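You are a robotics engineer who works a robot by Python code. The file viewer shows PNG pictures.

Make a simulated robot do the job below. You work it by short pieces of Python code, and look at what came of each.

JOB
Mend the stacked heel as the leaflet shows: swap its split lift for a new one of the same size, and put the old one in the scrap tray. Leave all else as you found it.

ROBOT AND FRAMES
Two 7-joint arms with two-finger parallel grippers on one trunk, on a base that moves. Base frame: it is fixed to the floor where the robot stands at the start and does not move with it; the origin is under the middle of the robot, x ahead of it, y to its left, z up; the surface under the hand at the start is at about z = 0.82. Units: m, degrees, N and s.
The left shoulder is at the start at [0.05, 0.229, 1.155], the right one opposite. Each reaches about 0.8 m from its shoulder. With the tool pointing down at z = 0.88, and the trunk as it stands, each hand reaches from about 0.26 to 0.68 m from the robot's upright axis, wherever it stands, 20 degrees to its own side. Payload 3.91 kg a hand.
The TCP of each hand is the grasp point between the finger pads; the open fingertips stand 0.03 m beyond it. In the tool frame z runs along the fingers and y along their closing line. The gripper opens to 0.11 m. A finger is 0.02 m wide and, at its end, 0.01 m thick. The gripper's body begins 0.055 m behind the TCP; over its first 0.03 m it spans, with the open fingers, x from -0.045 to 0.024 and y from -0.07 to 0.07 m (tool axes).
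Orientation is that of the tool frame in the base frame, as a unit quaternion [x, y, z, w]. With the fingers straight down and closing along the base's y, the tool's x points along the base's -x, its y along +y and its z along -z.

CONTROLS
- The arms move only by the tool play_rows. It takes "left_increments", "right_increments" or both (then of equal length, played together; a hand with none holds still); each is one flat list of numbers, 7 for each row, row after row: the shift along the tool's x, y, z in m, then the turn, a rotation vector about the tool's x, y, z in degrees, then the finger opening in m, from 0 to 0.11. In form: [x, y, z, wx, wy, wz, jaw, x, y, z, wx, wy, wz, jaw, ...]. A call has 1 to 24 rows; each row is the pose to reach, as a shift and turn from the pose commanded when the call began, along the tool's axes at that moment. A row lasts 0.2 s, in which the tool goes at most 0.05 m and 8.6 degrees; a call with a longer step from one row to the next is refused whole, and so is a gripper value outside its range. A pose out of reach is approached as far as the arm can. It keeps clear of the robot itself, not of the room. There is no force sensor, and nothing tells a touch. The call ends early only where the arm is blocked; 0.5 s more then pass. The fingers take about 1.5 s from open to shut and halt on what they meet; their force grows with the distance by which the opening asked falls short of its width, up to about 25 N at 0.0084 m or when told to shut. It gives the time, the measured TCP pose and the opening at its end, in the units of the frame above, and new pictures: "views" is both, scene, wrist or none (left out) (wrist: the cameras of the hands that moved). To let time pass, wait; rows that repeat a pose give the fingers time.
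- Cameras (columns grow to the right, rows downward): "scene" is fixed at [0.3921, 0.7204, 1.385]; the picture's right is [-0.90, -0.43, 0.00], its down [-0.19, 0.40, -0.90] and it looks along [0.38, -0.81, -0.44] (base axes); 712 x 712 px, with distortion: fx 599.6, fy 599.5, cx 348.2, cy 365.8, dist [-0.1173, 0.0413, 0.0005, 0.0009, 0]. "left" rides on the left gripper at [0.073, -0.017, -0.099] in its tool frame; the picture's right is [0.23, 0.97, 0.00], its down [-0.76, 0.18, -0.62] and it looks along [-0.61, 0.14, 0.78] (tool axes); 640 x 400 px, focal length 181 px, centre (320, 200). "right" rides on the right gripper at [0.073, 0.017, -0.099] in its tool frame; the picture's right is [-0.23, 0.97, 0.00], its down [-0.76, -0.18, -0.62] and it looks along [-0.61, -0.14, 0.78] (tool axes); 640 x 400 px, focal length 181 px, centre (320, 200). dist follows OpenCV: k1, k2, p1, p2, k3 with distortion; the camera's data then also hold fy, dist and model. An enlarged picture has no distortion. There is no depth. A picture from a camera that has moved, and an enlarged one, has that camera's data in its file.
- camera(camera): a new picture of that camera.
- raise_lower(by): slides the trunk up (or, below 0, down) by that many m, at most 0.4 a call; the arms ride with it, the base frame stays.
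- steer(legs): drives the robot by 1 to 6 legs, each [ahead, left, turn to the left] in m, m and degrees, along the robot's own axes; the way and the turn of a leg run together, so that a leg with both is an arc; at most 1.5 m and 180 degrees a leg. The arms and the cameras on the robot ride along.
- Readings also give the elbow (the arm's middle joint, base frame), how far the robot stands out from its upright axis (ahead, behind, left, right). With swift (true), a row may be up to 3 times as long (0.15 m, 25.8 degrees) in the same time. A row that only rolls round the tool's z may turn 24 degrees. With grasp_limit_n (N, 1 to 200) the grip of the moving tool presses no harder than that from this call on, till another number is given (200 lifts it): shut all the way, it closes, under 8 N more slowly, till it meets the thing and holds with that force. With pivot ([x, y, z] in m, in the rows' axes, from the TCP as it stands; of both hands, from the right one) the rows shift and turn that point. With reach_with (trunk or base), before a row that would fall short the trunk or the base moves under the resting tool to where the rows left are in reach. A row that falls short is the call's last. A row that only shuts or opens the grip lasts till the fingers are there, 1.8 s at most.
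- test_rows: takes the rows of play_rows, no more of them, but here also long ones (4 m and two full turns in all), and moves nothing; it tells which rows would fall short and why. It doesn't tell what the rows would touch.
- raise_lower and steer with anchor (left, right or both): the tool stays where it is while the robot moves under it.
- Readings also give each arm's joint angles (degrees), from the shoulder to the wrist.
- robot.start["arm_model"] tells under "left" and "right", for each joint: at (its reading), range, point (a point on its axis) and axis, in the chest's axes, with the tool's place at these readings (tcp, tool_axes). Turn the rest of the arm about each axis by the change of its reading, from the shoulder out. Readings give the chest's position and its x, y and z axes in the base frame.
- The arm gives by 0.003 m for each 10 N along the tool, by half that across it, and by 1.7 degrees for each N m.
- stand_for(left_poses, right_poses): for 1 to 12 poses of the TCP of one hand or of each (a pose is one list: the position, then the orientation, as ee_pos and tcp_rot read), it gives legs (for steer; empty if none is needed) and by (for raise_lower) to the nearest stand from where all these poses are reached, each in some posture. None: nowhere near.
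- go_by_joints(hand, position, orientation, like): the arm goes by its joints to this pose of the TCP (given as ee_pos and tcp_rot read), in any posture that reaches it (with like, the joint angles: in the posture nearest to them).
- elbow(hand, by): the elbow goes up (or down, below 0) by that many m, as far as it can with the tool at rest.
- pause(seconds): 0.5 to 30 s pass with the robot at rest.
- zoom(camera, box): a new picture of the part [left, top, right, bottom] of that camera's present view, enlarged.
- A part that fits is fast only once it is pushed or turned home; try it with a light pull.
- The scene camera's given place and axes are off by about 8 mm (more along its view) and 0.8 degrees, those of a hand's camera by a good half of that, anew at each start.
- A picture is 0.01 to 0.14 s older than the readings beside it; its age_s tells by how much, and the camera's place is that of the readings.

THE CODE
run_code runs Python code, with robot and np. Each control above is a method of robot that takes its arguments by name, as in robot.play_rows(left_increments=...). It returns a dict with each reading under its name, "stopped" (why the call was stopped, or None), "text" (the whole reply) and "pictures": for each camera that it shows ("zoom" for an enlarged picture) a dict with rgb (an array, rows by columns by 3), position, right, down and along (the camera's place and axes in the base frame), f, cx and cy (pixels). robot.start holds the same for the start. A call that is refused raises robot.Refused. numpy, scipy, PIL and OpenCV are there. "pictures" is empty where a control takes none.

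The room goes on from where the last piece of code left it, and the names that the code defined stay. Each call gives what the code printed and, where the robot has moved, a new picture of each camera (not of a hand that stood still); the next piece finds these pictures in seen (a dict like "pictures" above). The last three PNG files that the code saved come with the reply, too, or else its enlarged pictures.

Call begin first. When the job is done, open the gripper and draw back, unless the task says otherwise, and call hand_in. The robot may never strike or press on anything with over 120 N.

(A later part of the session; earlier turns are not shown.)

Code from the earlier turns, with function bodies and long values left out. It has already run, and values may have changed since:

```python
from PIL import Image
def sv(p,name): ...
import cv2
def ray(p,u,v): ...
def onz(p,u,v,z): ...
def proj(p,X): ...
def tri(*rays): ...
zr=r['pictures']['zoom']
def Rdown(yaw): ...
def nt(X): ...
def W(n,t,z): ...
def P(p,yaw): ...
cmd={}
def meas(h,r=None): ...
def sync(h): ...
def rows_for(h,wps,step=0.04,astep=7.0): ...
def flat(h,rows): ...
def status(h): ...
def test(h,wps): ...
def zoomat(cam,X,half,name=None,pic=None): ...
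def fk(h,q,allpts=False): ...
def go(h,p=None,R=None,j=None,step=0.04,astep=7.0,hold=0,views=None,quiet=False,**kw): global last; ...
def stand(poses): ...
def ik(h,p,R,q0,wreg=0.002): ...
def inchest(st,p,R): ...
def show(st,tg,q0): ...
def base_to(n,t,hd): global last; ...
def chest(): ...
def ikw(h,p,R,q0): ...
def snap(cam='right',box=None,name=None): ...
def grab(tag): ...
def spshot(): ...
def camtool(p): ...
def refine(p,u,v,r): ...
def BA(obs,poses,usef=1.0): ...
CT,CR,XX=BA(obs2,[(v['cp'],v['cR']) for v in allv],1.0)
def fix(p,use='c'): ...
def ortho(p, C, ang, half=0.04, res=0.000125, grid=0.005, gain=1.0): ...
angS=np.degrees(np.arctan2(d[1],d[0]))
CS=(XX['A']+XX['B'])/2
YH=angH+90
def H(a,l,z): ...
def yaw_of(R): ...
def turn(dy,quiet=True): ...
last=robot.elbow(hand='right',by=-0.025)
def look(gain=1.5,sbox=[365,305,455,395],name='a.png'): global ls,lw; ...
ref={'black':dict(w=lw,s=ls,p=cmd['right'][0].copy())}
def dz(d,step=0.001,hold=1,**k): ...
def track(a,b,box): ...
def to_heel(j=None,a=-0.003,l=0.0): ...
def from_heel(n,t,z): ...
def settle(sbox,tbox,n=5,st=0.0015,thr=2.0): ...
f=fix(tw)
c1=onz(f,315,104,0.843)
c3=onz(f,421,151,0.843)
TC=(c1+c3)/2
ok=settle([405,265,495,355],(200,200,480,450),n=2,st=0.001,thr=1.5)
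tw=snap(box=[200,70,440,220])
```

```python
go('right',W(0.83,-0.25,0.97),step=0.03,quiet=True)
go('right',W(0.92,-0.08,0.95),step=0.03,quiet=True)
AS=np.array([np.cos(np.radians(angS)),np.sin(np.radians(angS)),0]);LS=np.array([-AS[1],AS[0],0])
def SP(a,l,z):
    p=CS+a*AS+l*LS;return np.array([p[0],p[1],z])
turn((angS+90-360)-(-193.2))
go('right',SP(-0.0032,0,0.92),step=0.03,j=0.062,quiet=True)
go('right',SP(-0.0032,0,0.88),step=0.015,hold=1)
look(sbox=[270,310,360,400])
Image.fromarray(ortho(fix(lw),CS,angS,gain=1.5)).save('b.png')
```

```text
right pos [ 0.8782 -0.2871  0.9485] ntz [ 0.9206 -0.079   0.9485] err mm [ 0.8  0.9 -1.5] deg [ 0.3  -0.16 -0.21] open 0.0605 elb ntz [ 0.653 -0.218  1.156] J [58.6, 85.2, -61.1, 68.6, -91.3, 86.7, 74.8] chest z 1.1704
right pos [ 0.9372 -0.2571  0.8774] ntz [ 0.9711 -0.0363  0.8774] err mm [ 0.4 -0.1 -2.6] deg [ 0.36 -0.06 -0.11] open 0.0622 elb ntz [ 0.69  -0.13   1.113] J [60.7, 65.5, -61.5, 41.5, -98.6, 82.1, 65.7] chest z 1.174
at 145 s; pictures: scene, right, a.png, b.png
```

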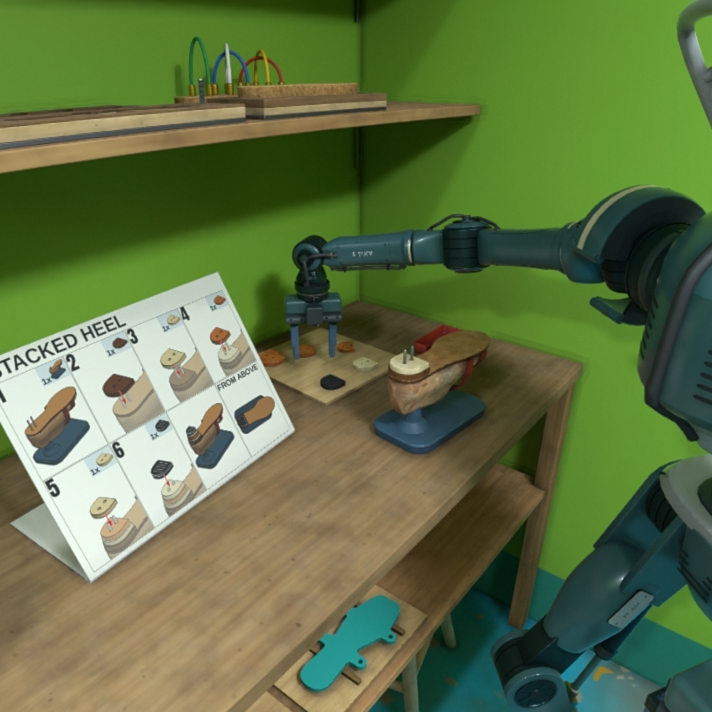

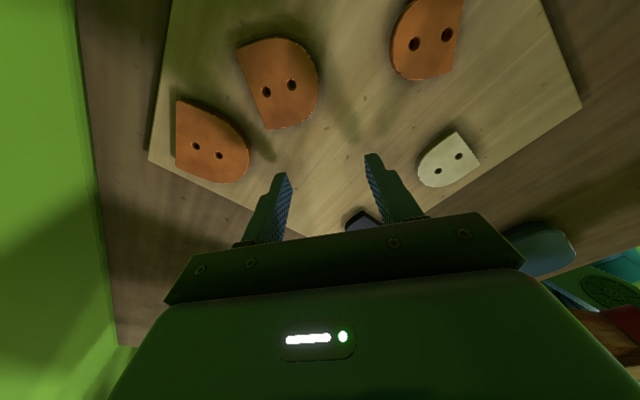

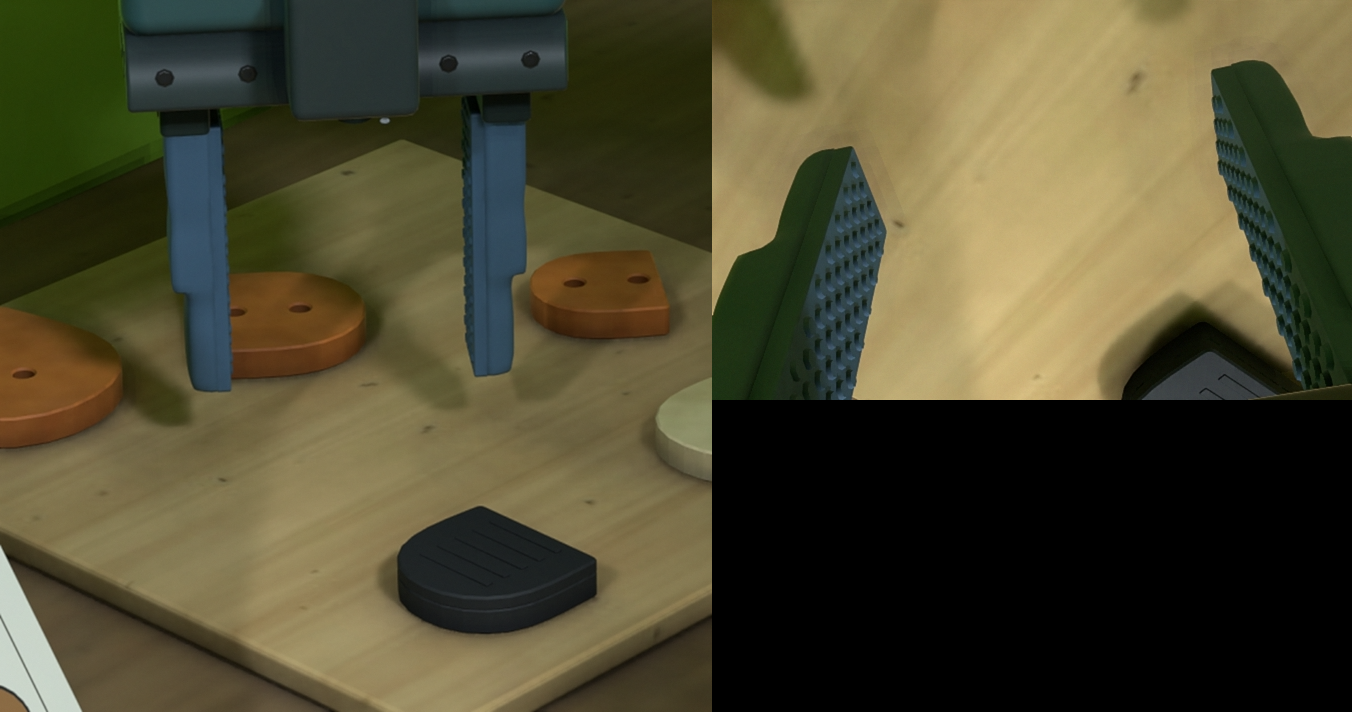

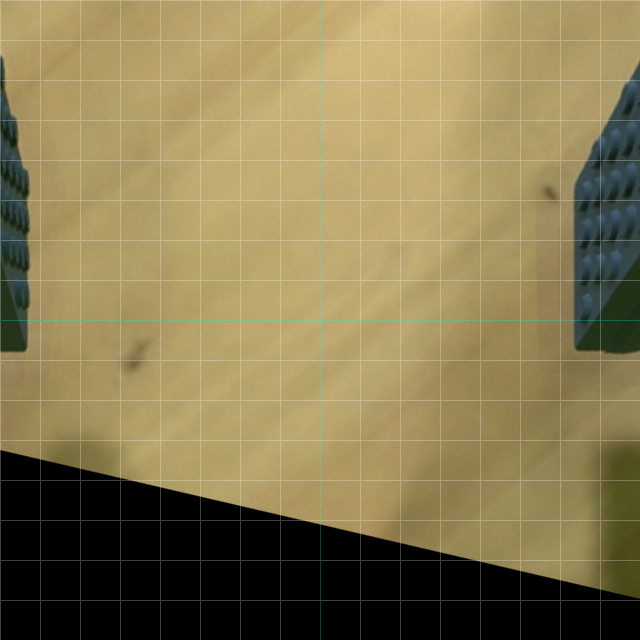

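```python
print(last['text'])
w0=snap();f=fix(w0)
A_=onz(f,266,92,0.8375);B_=onz(f,292,85,0.8375);print(nt(A_),nt(B_),np.linalg.norm(A_-B_),(A_+B_)/2-CS)
for nm,uv in dict(Ab=(196,147),Bb=(219,155),As=(447,35),Bs=(414,44)).items(): print(nm,onz(f,*uv,0.8375)-XX[nm])
dz(0.05,step=0.02,hold=1)
s=snap('scene',[250,300,390,420],'b.png')
w1=snap(box=[160,0,480,200],name='a.png')
```

```text
time_s: 145.3
left_ee_pos: [0.2548, 0.4666, 0.9708]
left_tcp_rot: [-0.385, 0.923, -0.001, 0.0]
left_opening: 0.1099
left_joint angles: [93.4, 87.8, -96.7, 135.2, 87.7, -87.7, 57.4]
left_elbow: [-0.0411, 0.5082, 1.1742]
right_ee_pos: [0.9372, -0.2571, 0.8774]
right_tcp_rot: [0.88, -0.475, -0.001, -0.003]
right_opening: 0.0622
right_joint angles: [60.7, 65.5, -61.5, 41.5, -98.6, 82.1, 65.7]
right_elbow: [0.6417, -0.2838, 1.1126]
right joints allow a turn about the tool's z of: [100.0, -230.0]
trunk travel left (down, up): [-0.394, 0.109]
robot x, y, heading: [0.2011, 0.0221, 35.2]
stands out: [0.495, 0.295, 0.601, 0.753]
chest position: [0.2007, 0.0207, 1.174]
chest axes: [[0.816, 0.578, 0.0], [-0.578, 0.816, -0.0001], [-0.0001, 0.0, 1.0]]
[ 1.0363 -0.0606  0.8375] [ 1.0235 -0.0739  0.8375] 0.018459834701095624 [ 0.0479 -0.0454 -0.001 ]
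Ab [-0.0006  0.0003  0.0005]
Bb [-0.0002 -0.0006  0.0003]
As [-0.0002 -0.0008 -0.0006]
Bs [ 0.0002 -0.0009 -0.0008]
right pos [ 0.9388 -0.2565  0.929 ] ntz [ 0.9726 -0.0353  0.929 ] err mm [ 2.   0.5 -1. ] deg [ 0.36 -0.06 -0.21] open 0.0622 elb ntz [ 0.69  -0.14   1.131] J [66.1, 67.9, -61.0, 45.2, -100.7, 88.4, 67.2] chest z 1.174
at 146 s; pictures: scene, right, b.png, a.png
```

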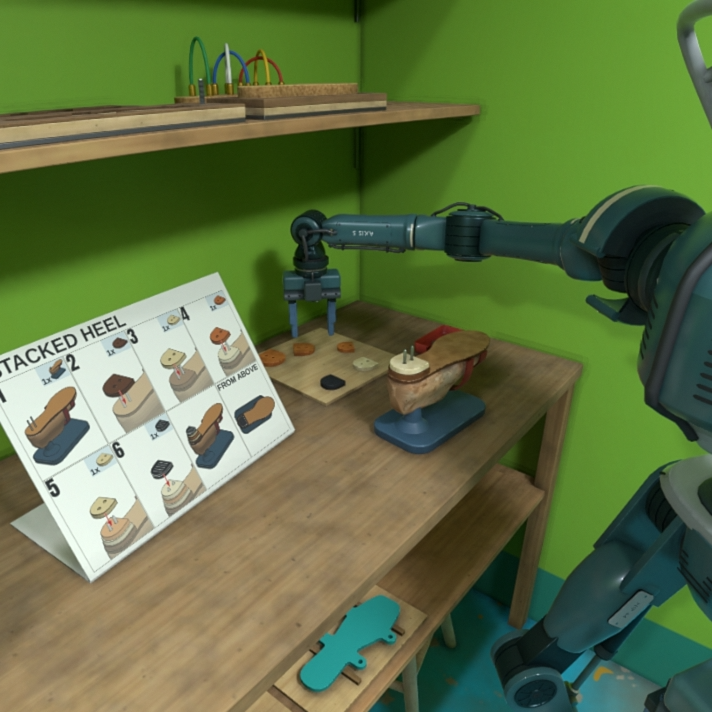

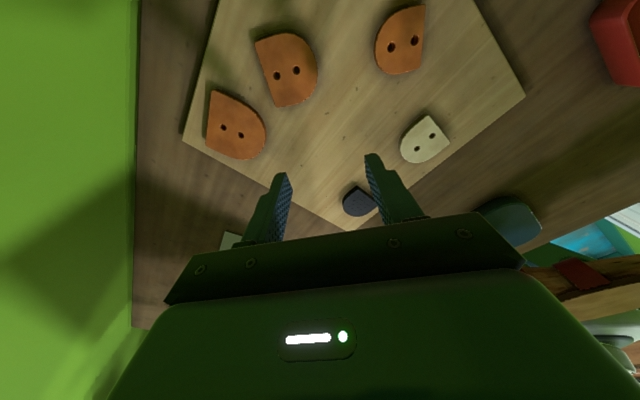

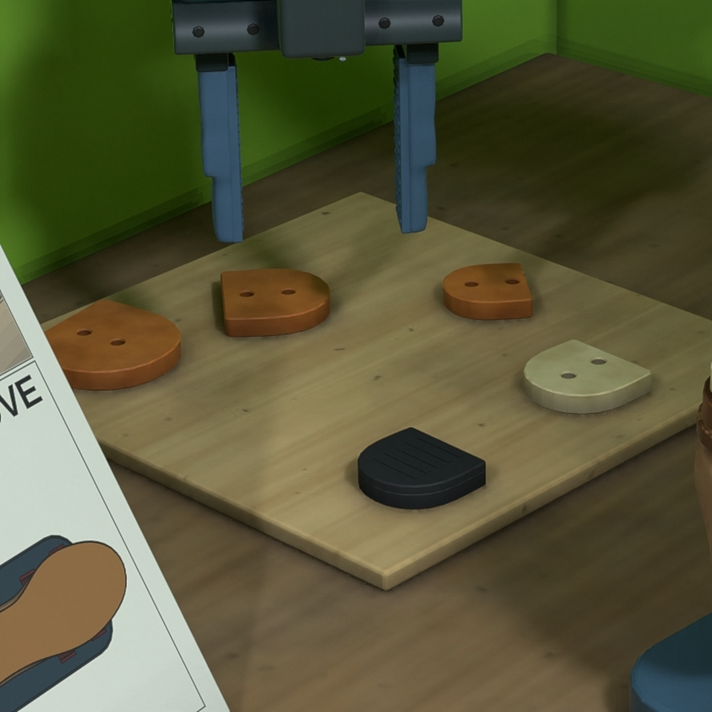

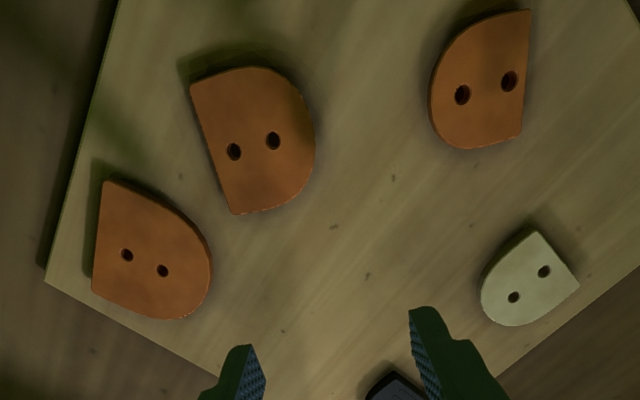

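```python
f=fix(w1);A_=onz(f,234,152,0.838);B_=onz(f,273,141,0.838);CS=(A_+B_)/2;d=A_-B_;print(nt(CS),np.degrees(np.arctan2(d[1],d[0])))
e=onz(f,192,92,0.838)-onz(f,231,210,0.838);print(np.degrees(np.arctan2(e[1],e[0]))+90)
def base_anch(n,t,hd,turn_first=True):
    global last
    x,y,h=last['robot x, y, heading'];d=W(n,t,0)[:2]-np.array([x,y]);hh=hd if turn_first else h
    c,s=np.cos(np.radians(hh)),np.sin(np.radians(hh))
    mv=[float(c*d[0]+s*d[1]),float(-s*d[0]+c*d[1]),0.0];tn=[0.0,0.0,float(hd-h)]
    last=robot.steer(legs=[tn,mv] if turn_first else [mv,tn],anchor='right');print(last['stopped'],last['robot x, y, heading'],nt(np.array(last['chest position'])))
    status('right')
dz(0.02,quiet=True,step=0.02)
base_anch(0.23,0.06,55)
print(last['text'])
```

```text
[ 1.0342 -0.0711  0.838 ] 32.92467646362123
32.32926366145337
None [0.239, 0.009, 55.0] [0.2298 0.0604 1.1743]
right pos [ 0.9353 -0.2571  0.9482] ntz [ 0.9693 -0.0367  0.9482] err mm [-1.5 -0.1 -1.8] deg [ 0.05 -0.16  0.05] open 0.0622 elb ntz [ 0.708 -0.149  1.236] J [50.6, 110.9, -79.0, 73.1, -68.4, 69.4, 71.1] chest z 1.1743
time_s: 151.9
left_ee_pos: [0.1396, 0.4412, 0.9702]
left_tcp_rot: [-0.536, 0.844, 0.001, -0.001]
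left_opening: 0.1099
left_joint angles: [93.4, 87.8, -96.7, 135.2, 87.7, -87.6, 57.4]
left_elbow: [-0.1548, 0.3812, 1.1738]
right_ee_pos: [0.9353, -0.2571, 0.9482]
right_tcp_rot: [0.881, -0.474, 0.001, -0.001]
right_opening: 0.0622
right_joint angles: [50.6, 110.9, -79.0, 73.1, -68.4, 69.4, 71.1]
right_elbow: [0.6553, -0.3072, 1.2357]
trunk travel left (down, up): [-0.395, 0.108]
robot x, y, heading: [0.239, 0.009, 55.0]
stands out: [0.347, 0.295, 0.6, 0.812]
chest position: [0.2375, 0.0063, 1.1743]
chest axes: [[0.5738, 0.819, -0.0001], [-0.819, 0.5738, 0.0002], [0.0002, -0.0001, 1.0]]
at 152 s; pictures: scene, right, left
```

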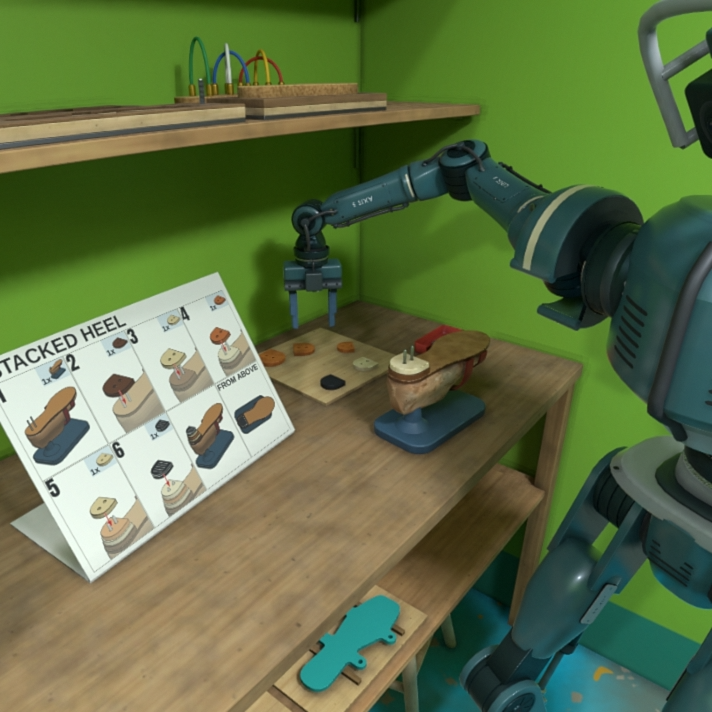

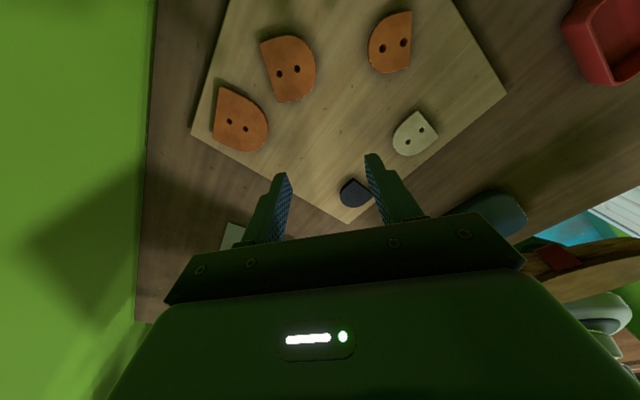

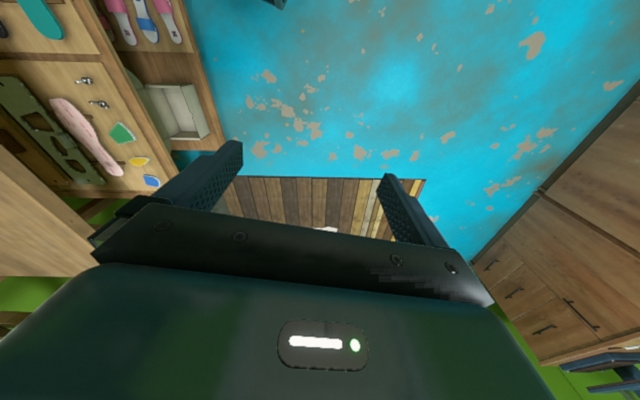

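```python
f=fix(snap());print('wall',nt(onz(f,151,100,0.823)),nt(onz(f,136,310,0.823)))
last=robot.elbow(hand='right',by=-0.04);status('right')
angS=32.7;AS=np.array([np.cos(np.radians(angS)),np.sin(np.radians(angS)),0]);LS=np.array([-AS[1],AS[0],0])
test('right',[(SP(-0.0032,0,0.93),Rdown(angS+90),0.062),(SP(-0.0032,0,0.862),Rdown(angS+90),0.062)])
go('right',SP(-0.0032,0,0.93),Rdown(angS+90),step=0.02)
go('right',SP(-0.0032,0,0.885),step=0.015,hold=1)
look(sbox=[260,300,350,390])
Image.fromarray(ortho(fix(lw),CS,angS,gain=1.5)).save('b.png')
```

```text
wall [1.1525 0.0387 0.823 ] [1.1536 0.7314 0.823 ]
right pos [ 0.9355 -0.2573  0.9486] ntz [ 0.9695 -0.0369  0.9486] err mm [-1.3 -0.3 -1.4] deg [ 0.15 -0.21  0.05] open 0.0622 elb ntz [ 0.705 -0.165  1.198] J [75.8, 110.1, -90.6, 73.0, -81.1, 78.0, 73.6] chest z 1.1761
every row is in reach
right pos [ 0.9866 -0.3063  0.9285] ntz [ 1.0305 -0.0729  0.9285] err mm [-1.4  0.8 -1.5] deg [0.31 0.09 0.33] open 0.0622 elb ntz [ 0.738 -0.112  1.18 ] J [74.9, 97.8, -96.3, 43.1, -72.5, 77.3, 55.2] chest z 1.1757
right pos [ 0.9872 -0.3084  0.8831] ntz [ 1.0315 -0.0748  0.8831] err mm [-0.8 -1.3 -1.9] deg [0.16 0.05 0.23] open 0.0622 elb ntz [ 0.748 -0.098  1.17 ] J [70.8, 93.7, -106.7, 39.2, -59.8, 69.3, 51.7] chest z 1.1757
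at 155 s; pictures: scene, right, a.png, b.png
```

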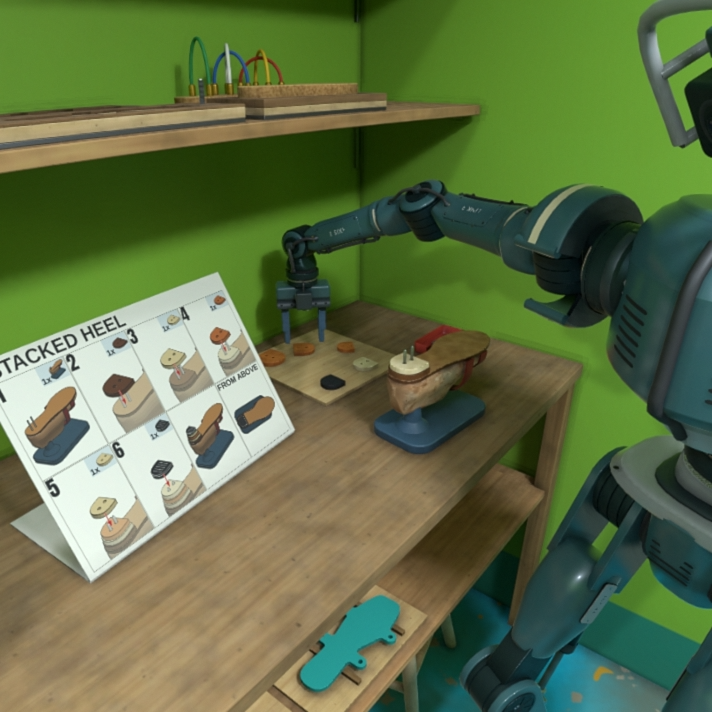

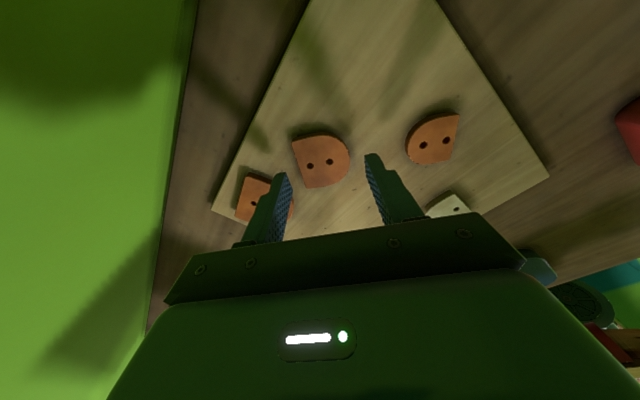

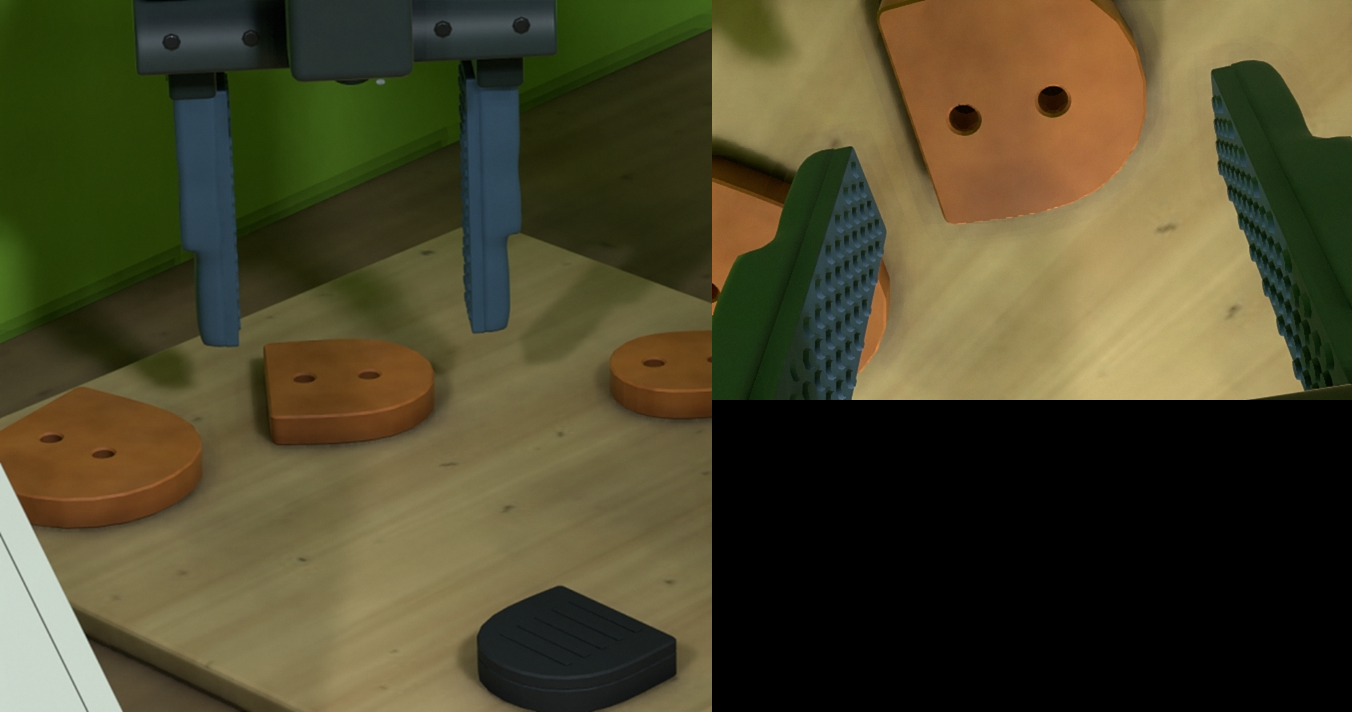

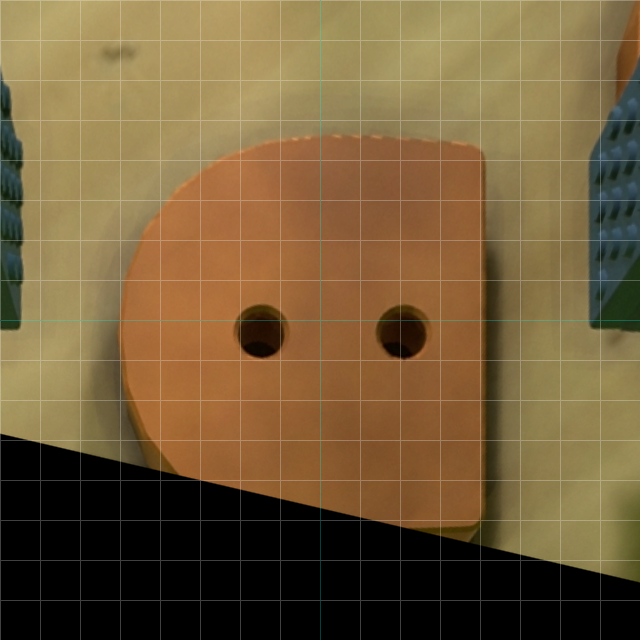

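```python
go('right',SP(-0.0017,-0.0012,0.864),step=0.007,hold=1)
go('right',j=0.055,hold=1,quiet=True)
look(sbox=[260,300,350,390])
def holes(p,A0=(257,186),B0=(355,166)):
    return refine(p,*A0,17),refine(p,*B0,17)
print(holes(lw),holes(ref['grey']['28'][0]))
```

```text
right pos [ 0.9895 -0.3065  0.8624] ntz [ 1.0333 -0.0724  0.8624] err mm [-0.4  0.8 -1.6] deg [0.16 0.05 0.23] open 0.0622 elb ntz [ 0.755 -0.083  1.158] J [67.0, 90.2, -111.5, 35.3, -51.0, 66.2, 48.5] chest z 1.1757
((np.float64(257.07025641025643), np.float64(179.13384615384615)), (np.float64(354.9481132075472), np.float64(160.0754716981132))) ((np.float64(258.10501193317424), np.float64(183.79236276849642)), (np.float64(355.43333333333334), np.float64(165.43456790123457)))
at 157 s; pictures: scene, right, a.png
```

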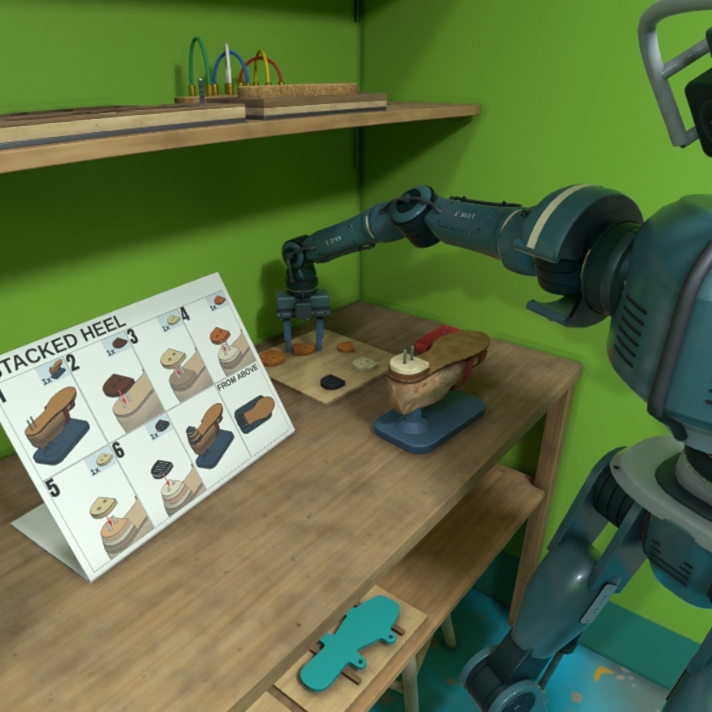

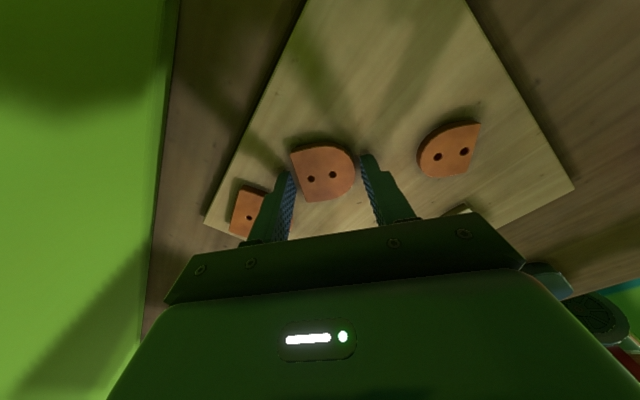

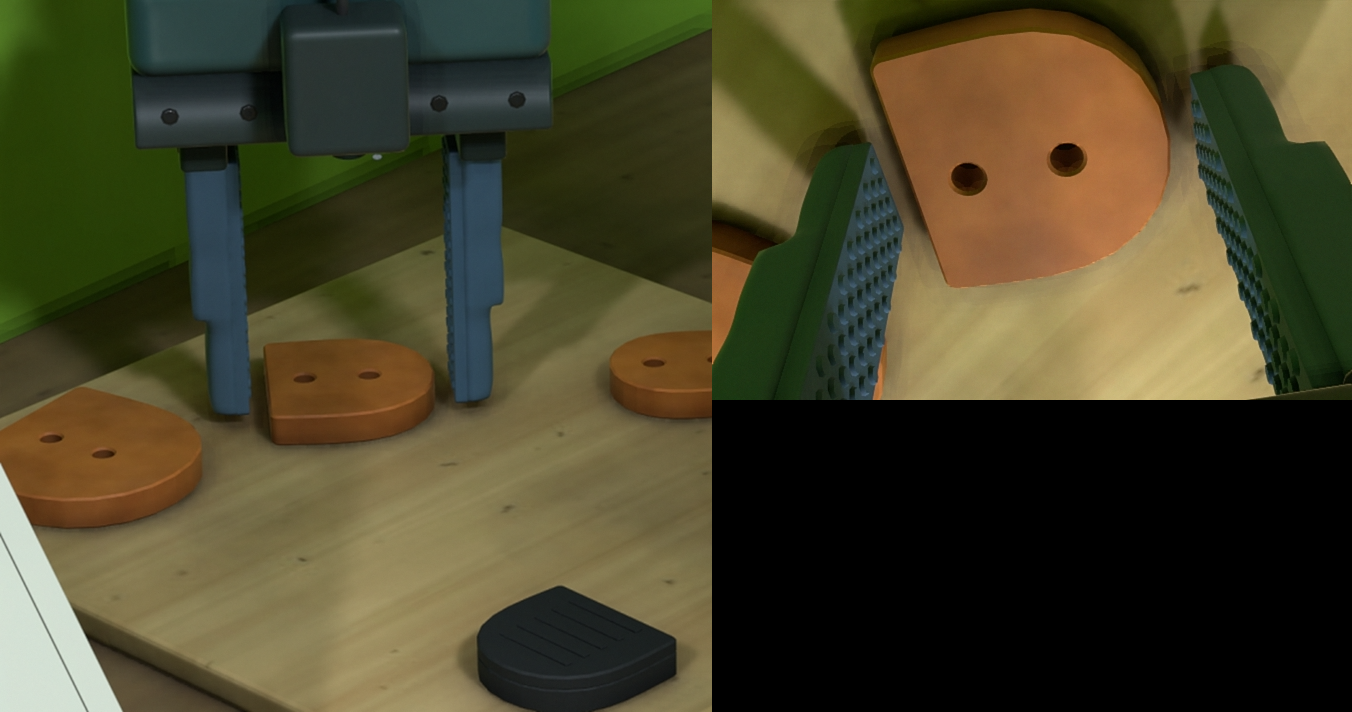

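```python
go('right',SP(-0.0017,-0.0022,0.864),hold=1,quiet=True)
go('right',j=0.0,hold=2)
dz(0.02,step=0.005)
look(sbox=[260,300,350,390])
print(holes(lw),holes(ref['grey']['28'][0]))
ref['new']=dict(w=lw)
```

```text
right pos [ 0.9904 -0.3072  0.8626] ntz [ 1.0344 -0.0729  0.8626] err mm [-0.   0.9 -1.4] deg [ 0.1  -0.05  0.23] open 0.0451 elb ntz [ 0.754 -0.077  1.16 ] J [66.7, 89.8, -111.8, 34.4, -50.1, 66.3, 47.9] chest z 1.1757
right pos [ 0.99   -0.3088  0.8836] ntz [ 1.0344 -0.0746  0.8836] err mm [-0.4 -0.7 -0.4] deg [ 0.1  -0.05  0.23] open 0.0451 elb ntz [ 0.748 -0.094  1.167] J [69.9, 92.8, -106.6, 37.6, -58.7, 69.4, 50.9] chest z 1.1757
((np.float64(258.3880597014925), np.float64(185.02132196162046)), (np.float64(356.0481986368062), np.float64(166.04333008763388))) ((np.float64(258.10501193317424), np.float64(183.79236276849642)), (np.float64(355.43333333333334), np.float64(165.43456790123457)))
at 160 s; pictures: scene, right, a.png
```

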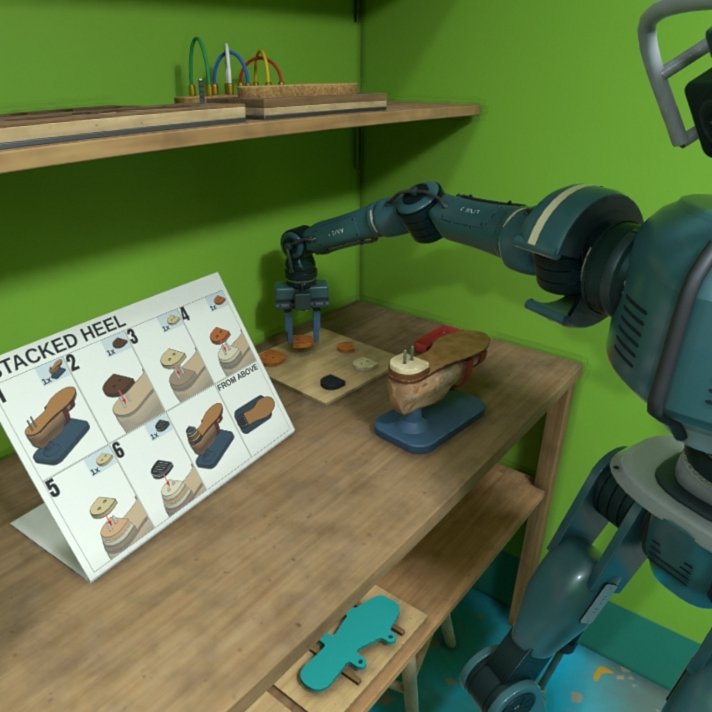

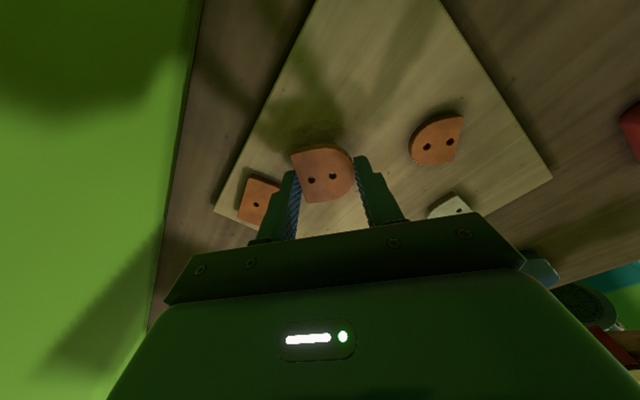

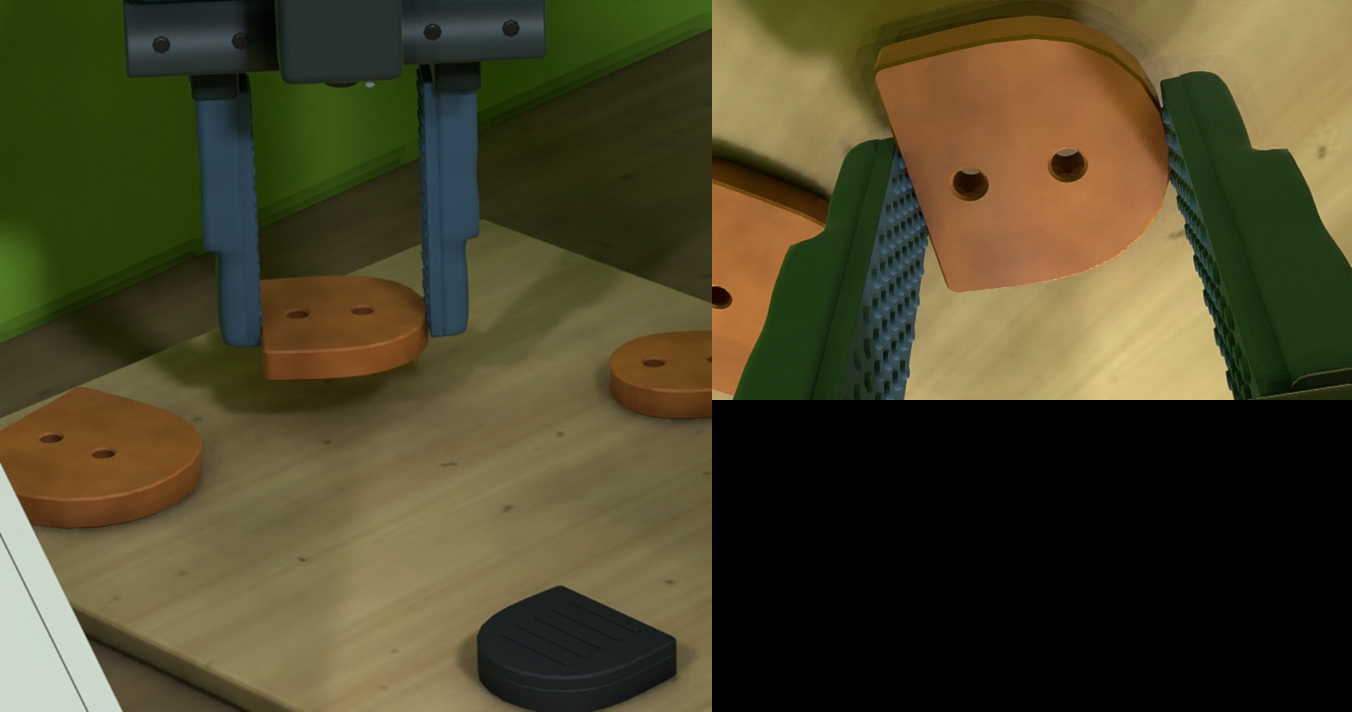

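```python
dz(0.04,step=0.02,quiet=True)
go('right',W(0.95,-0.05,0.95),step=0.02)
base_anch(0.19,0.07,35,turn_first=False)
go('right',W(0.88,-0.03,0.98),step=0.03)
turn(YH-(angS+90-360))
print(yaw_of(cmd['right'][1]))
go('right',R=Rdown(YH),quiet=True)
to_heel(a=-0.003,l=-0.0005)
look()
print(holes(lw))
```

```text
right pos [ 0.9117 -0.2644  0.9502] ntz [ 0.948  -0.0492  0.9502] err mm [-1.8  1.2  0.2] deg [ 0.1  -0.05  0.23] open 0.0451 elb ntz [ 0.688 -0.189  1.204] J [74.2, 115.2, -90.1, 79.6, -80.5, 76.9, 75.5] chest z 1.1721
None [0.1994, 0.026, 34.9] [0.1873 0.0679 1.1772]
right pos [ 0.9123 -0.2643  0.9492] ntz [ 0.9485 -0.049   0.9492] err mm [-1.2  1.3 -0.8] deg [0.05 0.1  0.23] open 0.0451 elb ntz [ 0.677 -0.175  1.156] J [75.1, 75.3, -76.9, 55.5, -92.2, 86.9, 72.0] chest z 1.1772
right pos [ 0.8488 -0.2292  0.9793] ntz [ 0.8787 -0.0293  0.9793] err mm [-1.1  1.  -0.7] deg [0.21 0.15 0.07] open 0.0451 elb ntz [ 0.649 -0.222  1.172] J [74.8, 86.1, -75.2, 81.7, -90.9, 89.5, 87.7] chest z 1.1772
right pos [ 0.8494 -0.2289  0.9776] ntz [ 0.8792 -0.0289  0.9776] err mm [-0.5  1.3 -2.4] deg [ 0.09 -0.13  0.06] open 0.0451 elb ntz [ 0.649 -0.225  1.168] J [67.4, 86.0, -67.0, 82.0, -91.6, 90.0, -130.6] chest z 1.1772
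-18.814184282172192
right pos [ 0.6703 -0.0892  1.0491] ntz [0.673  0.0662 1.0491] err mm [-3.2  0.  -0.9] deg [ 0.11 -0.02 -0.05] open 0.0451 elb ntz [ 0.645 -0.228  1.18 ] J [71.7, 86.9, -58.0, 126.7, -82.6, 101.4, -85.9] chest z 1.1772
((np.float64(258.45083932853714), np.float64(181.85131894484414)), (np.float64(355.496632996633), np.float64(162.07014590347924)))
at 175 s; pictures: scene, right, left, a.png
```

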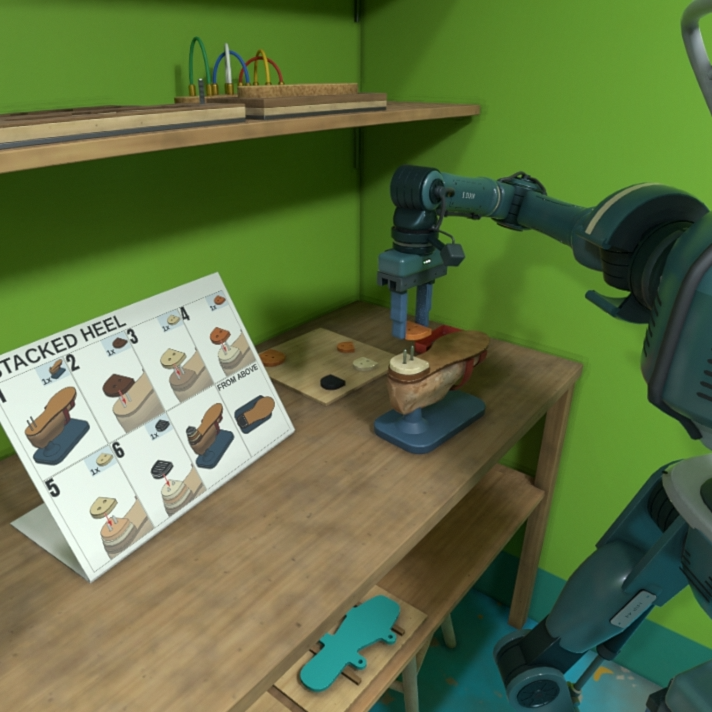

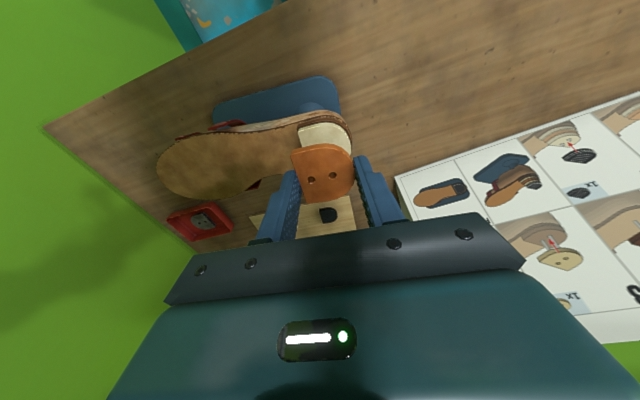

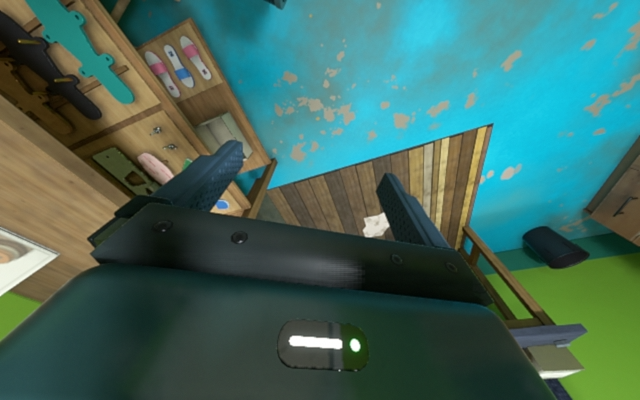

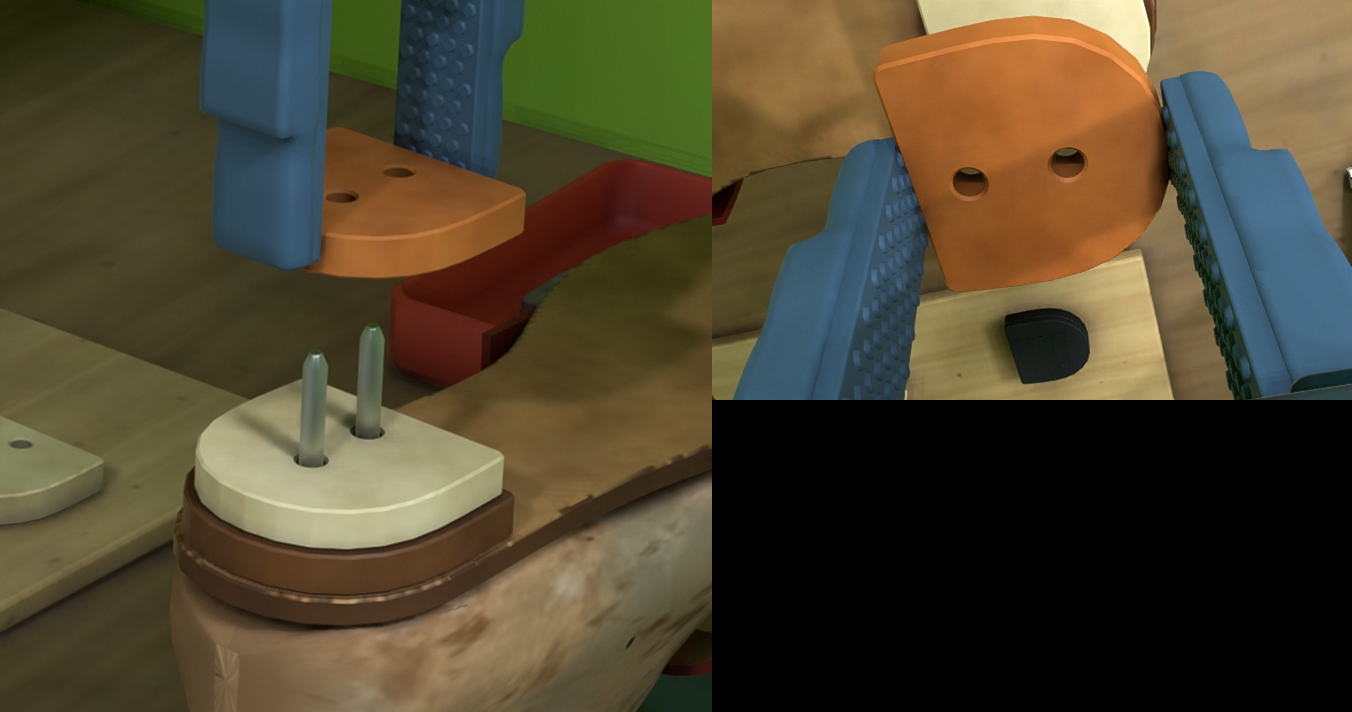

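```python
cmd['right'][0]=cmd['right'][0]+np.array([-0.0025,0.0008,0.0])
go('right',H(-0.003,-0.0005,1.05),hold=1,quiet=True)
go('right',H(-0.003,-0.0005,1.030),step=0.005,hold=2)
look()
def cmp(rw,rs):
    a=np.zeros((712,1352,3),np.uint8)
    g=lambda p:cv2.cvtColor(p['rgb'],cv2.COLOR_RGB2GRAY)
    a[:,:712]=np.dstack([g(rs),g(ls),g(ls)])
    w=np.dstack([g(rw),g(lw),g(lw)]);a[:w.shape[0],712:712+w.shape[1]]=w
    Image.fromarray(np.clip(a*1.5,0,255).astype(np.uint8)).save('b.png')
rw,rs=ref['grey']['28'];cmp(rw,rs)
print('scene hand',track(rs,ls,(175,100,300,330)),'heel',track(rs,ls,(180,470,520,630)))
print('wrist board',track(rw,lw,(380,265,450,330)),'black',track(rw,lw,(280,325,385,390)))
```

```text
right pos [ 0.675  -0.089   1.0304] ntz [0.6775 0.0675 1.0304] err mm [1.5 0.2 0.4] deg [ 0.11 -0.02  0.06] open 0.0451 elb ntz [ 0.643 -0.229  1.176] J [69.2, 87.5, -59.7, 126.6, -85.1, 98.0, -86.9] chest z 1.1772
scene hand (2.8, -15.2, 0.98) heel (0.0, -0.0, 1.0)
wrist board (2.3, -6.3, 0.99) black (2.9, -6.2, 1.0)
at 177 s; pictures: scene, right, a.png, b.png
```

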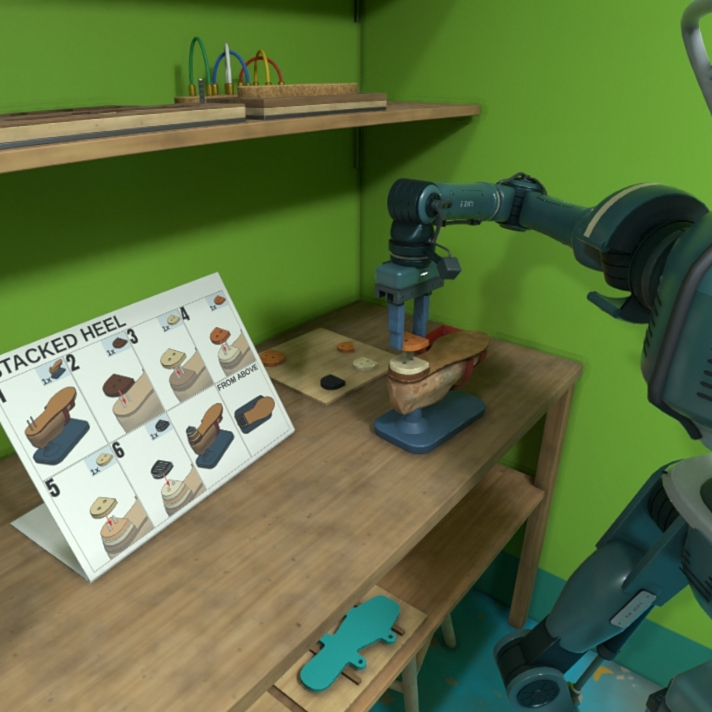

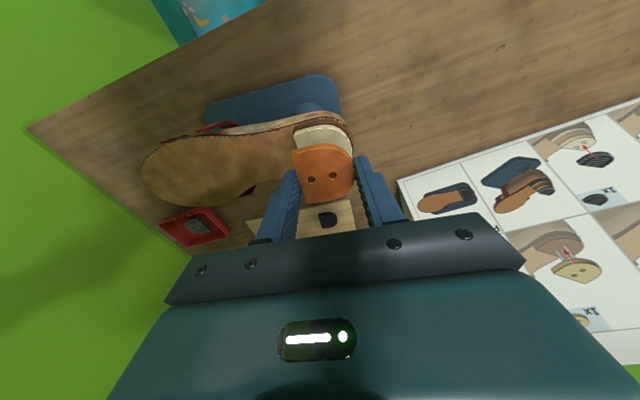

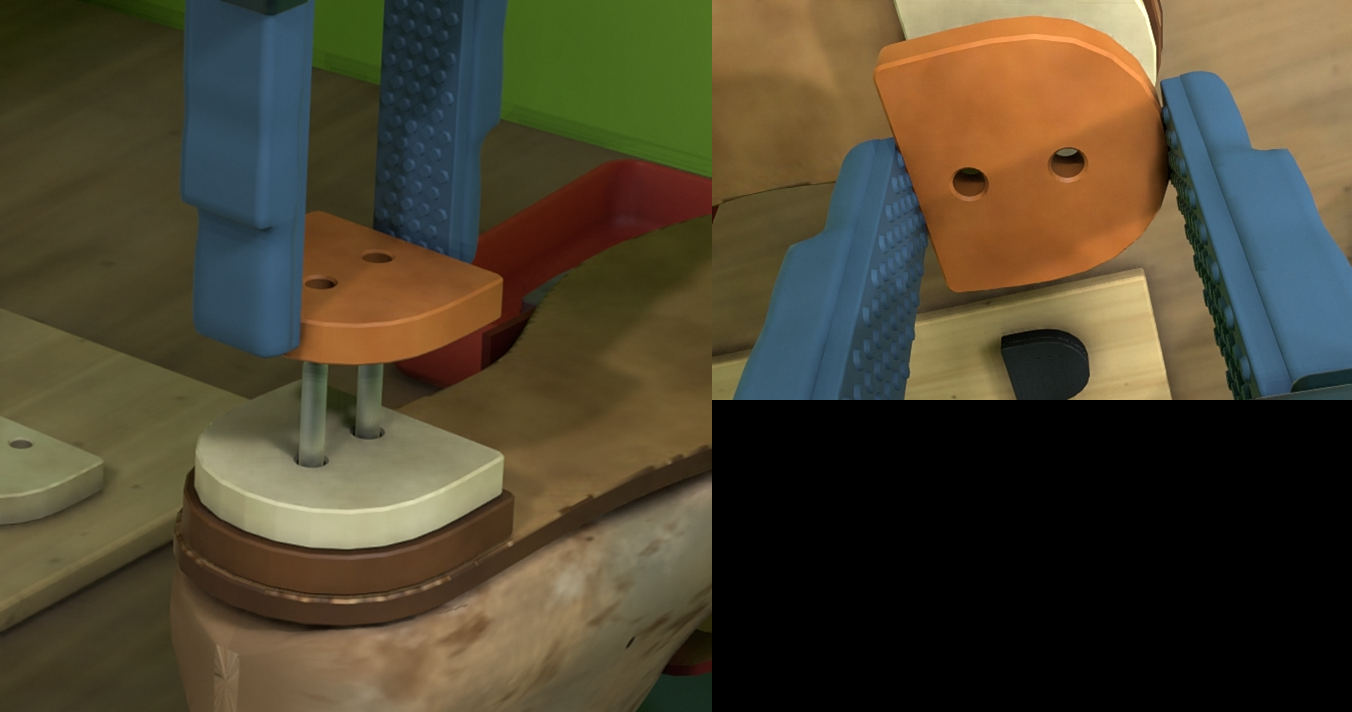

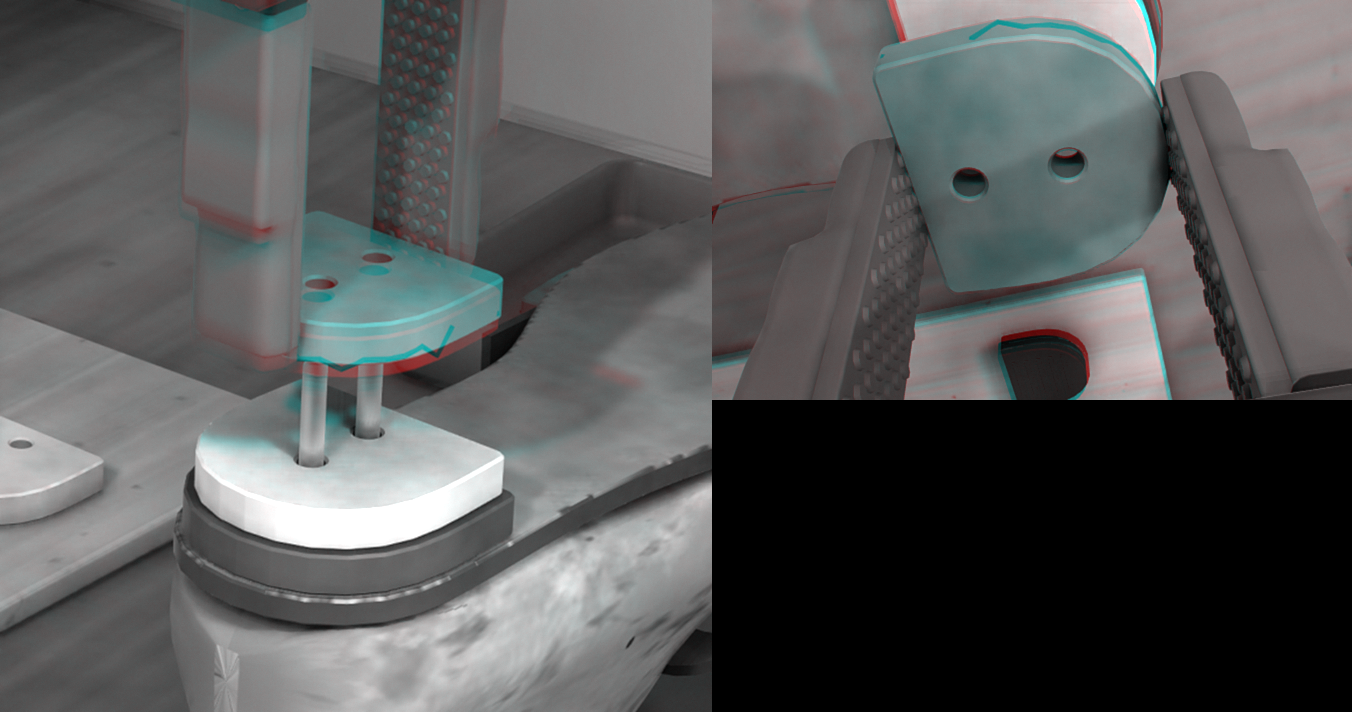

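```python
go('right',H(-0.0037,-0.0005,1.028),hold=1,quiet=True)
go('right',H(-0.0037,-0.0005,1.019),step=0.001,hold=1)
look();rw,rs=ref['grey']['20'];cmp(rw,rs)
print('scene hand',track(rs,ls,(175,130,300,360)),'heel',track(rs,ls,(180,500,520,630)),holes(lw))
```

```text
right pos [ 0.6743 -0.0889  1.019 ] ntz [0.6768 0.0674 1.019 ] err mm [ 0.6 -0.4  0. ] deg [ 0.11 -0.02 -0.05] open 0.0451 elb ntz [ 0.641 -0.229  1.176] J [67.8, 87.7, -60.7, 127.0, -86.5, 96.2, -86.8] chest z 1.1772
scene hand (3.0, 2.2, 0.98) heel (0.0, -0.0, 1.0) ((np.float64(258.46163069544366), np.float64(181.89088729016785)), (np.float64(355.5790645879733), np.float64(162.10356347438753)))
at 180 s; pictures: scene, right, a.png, b.png
```

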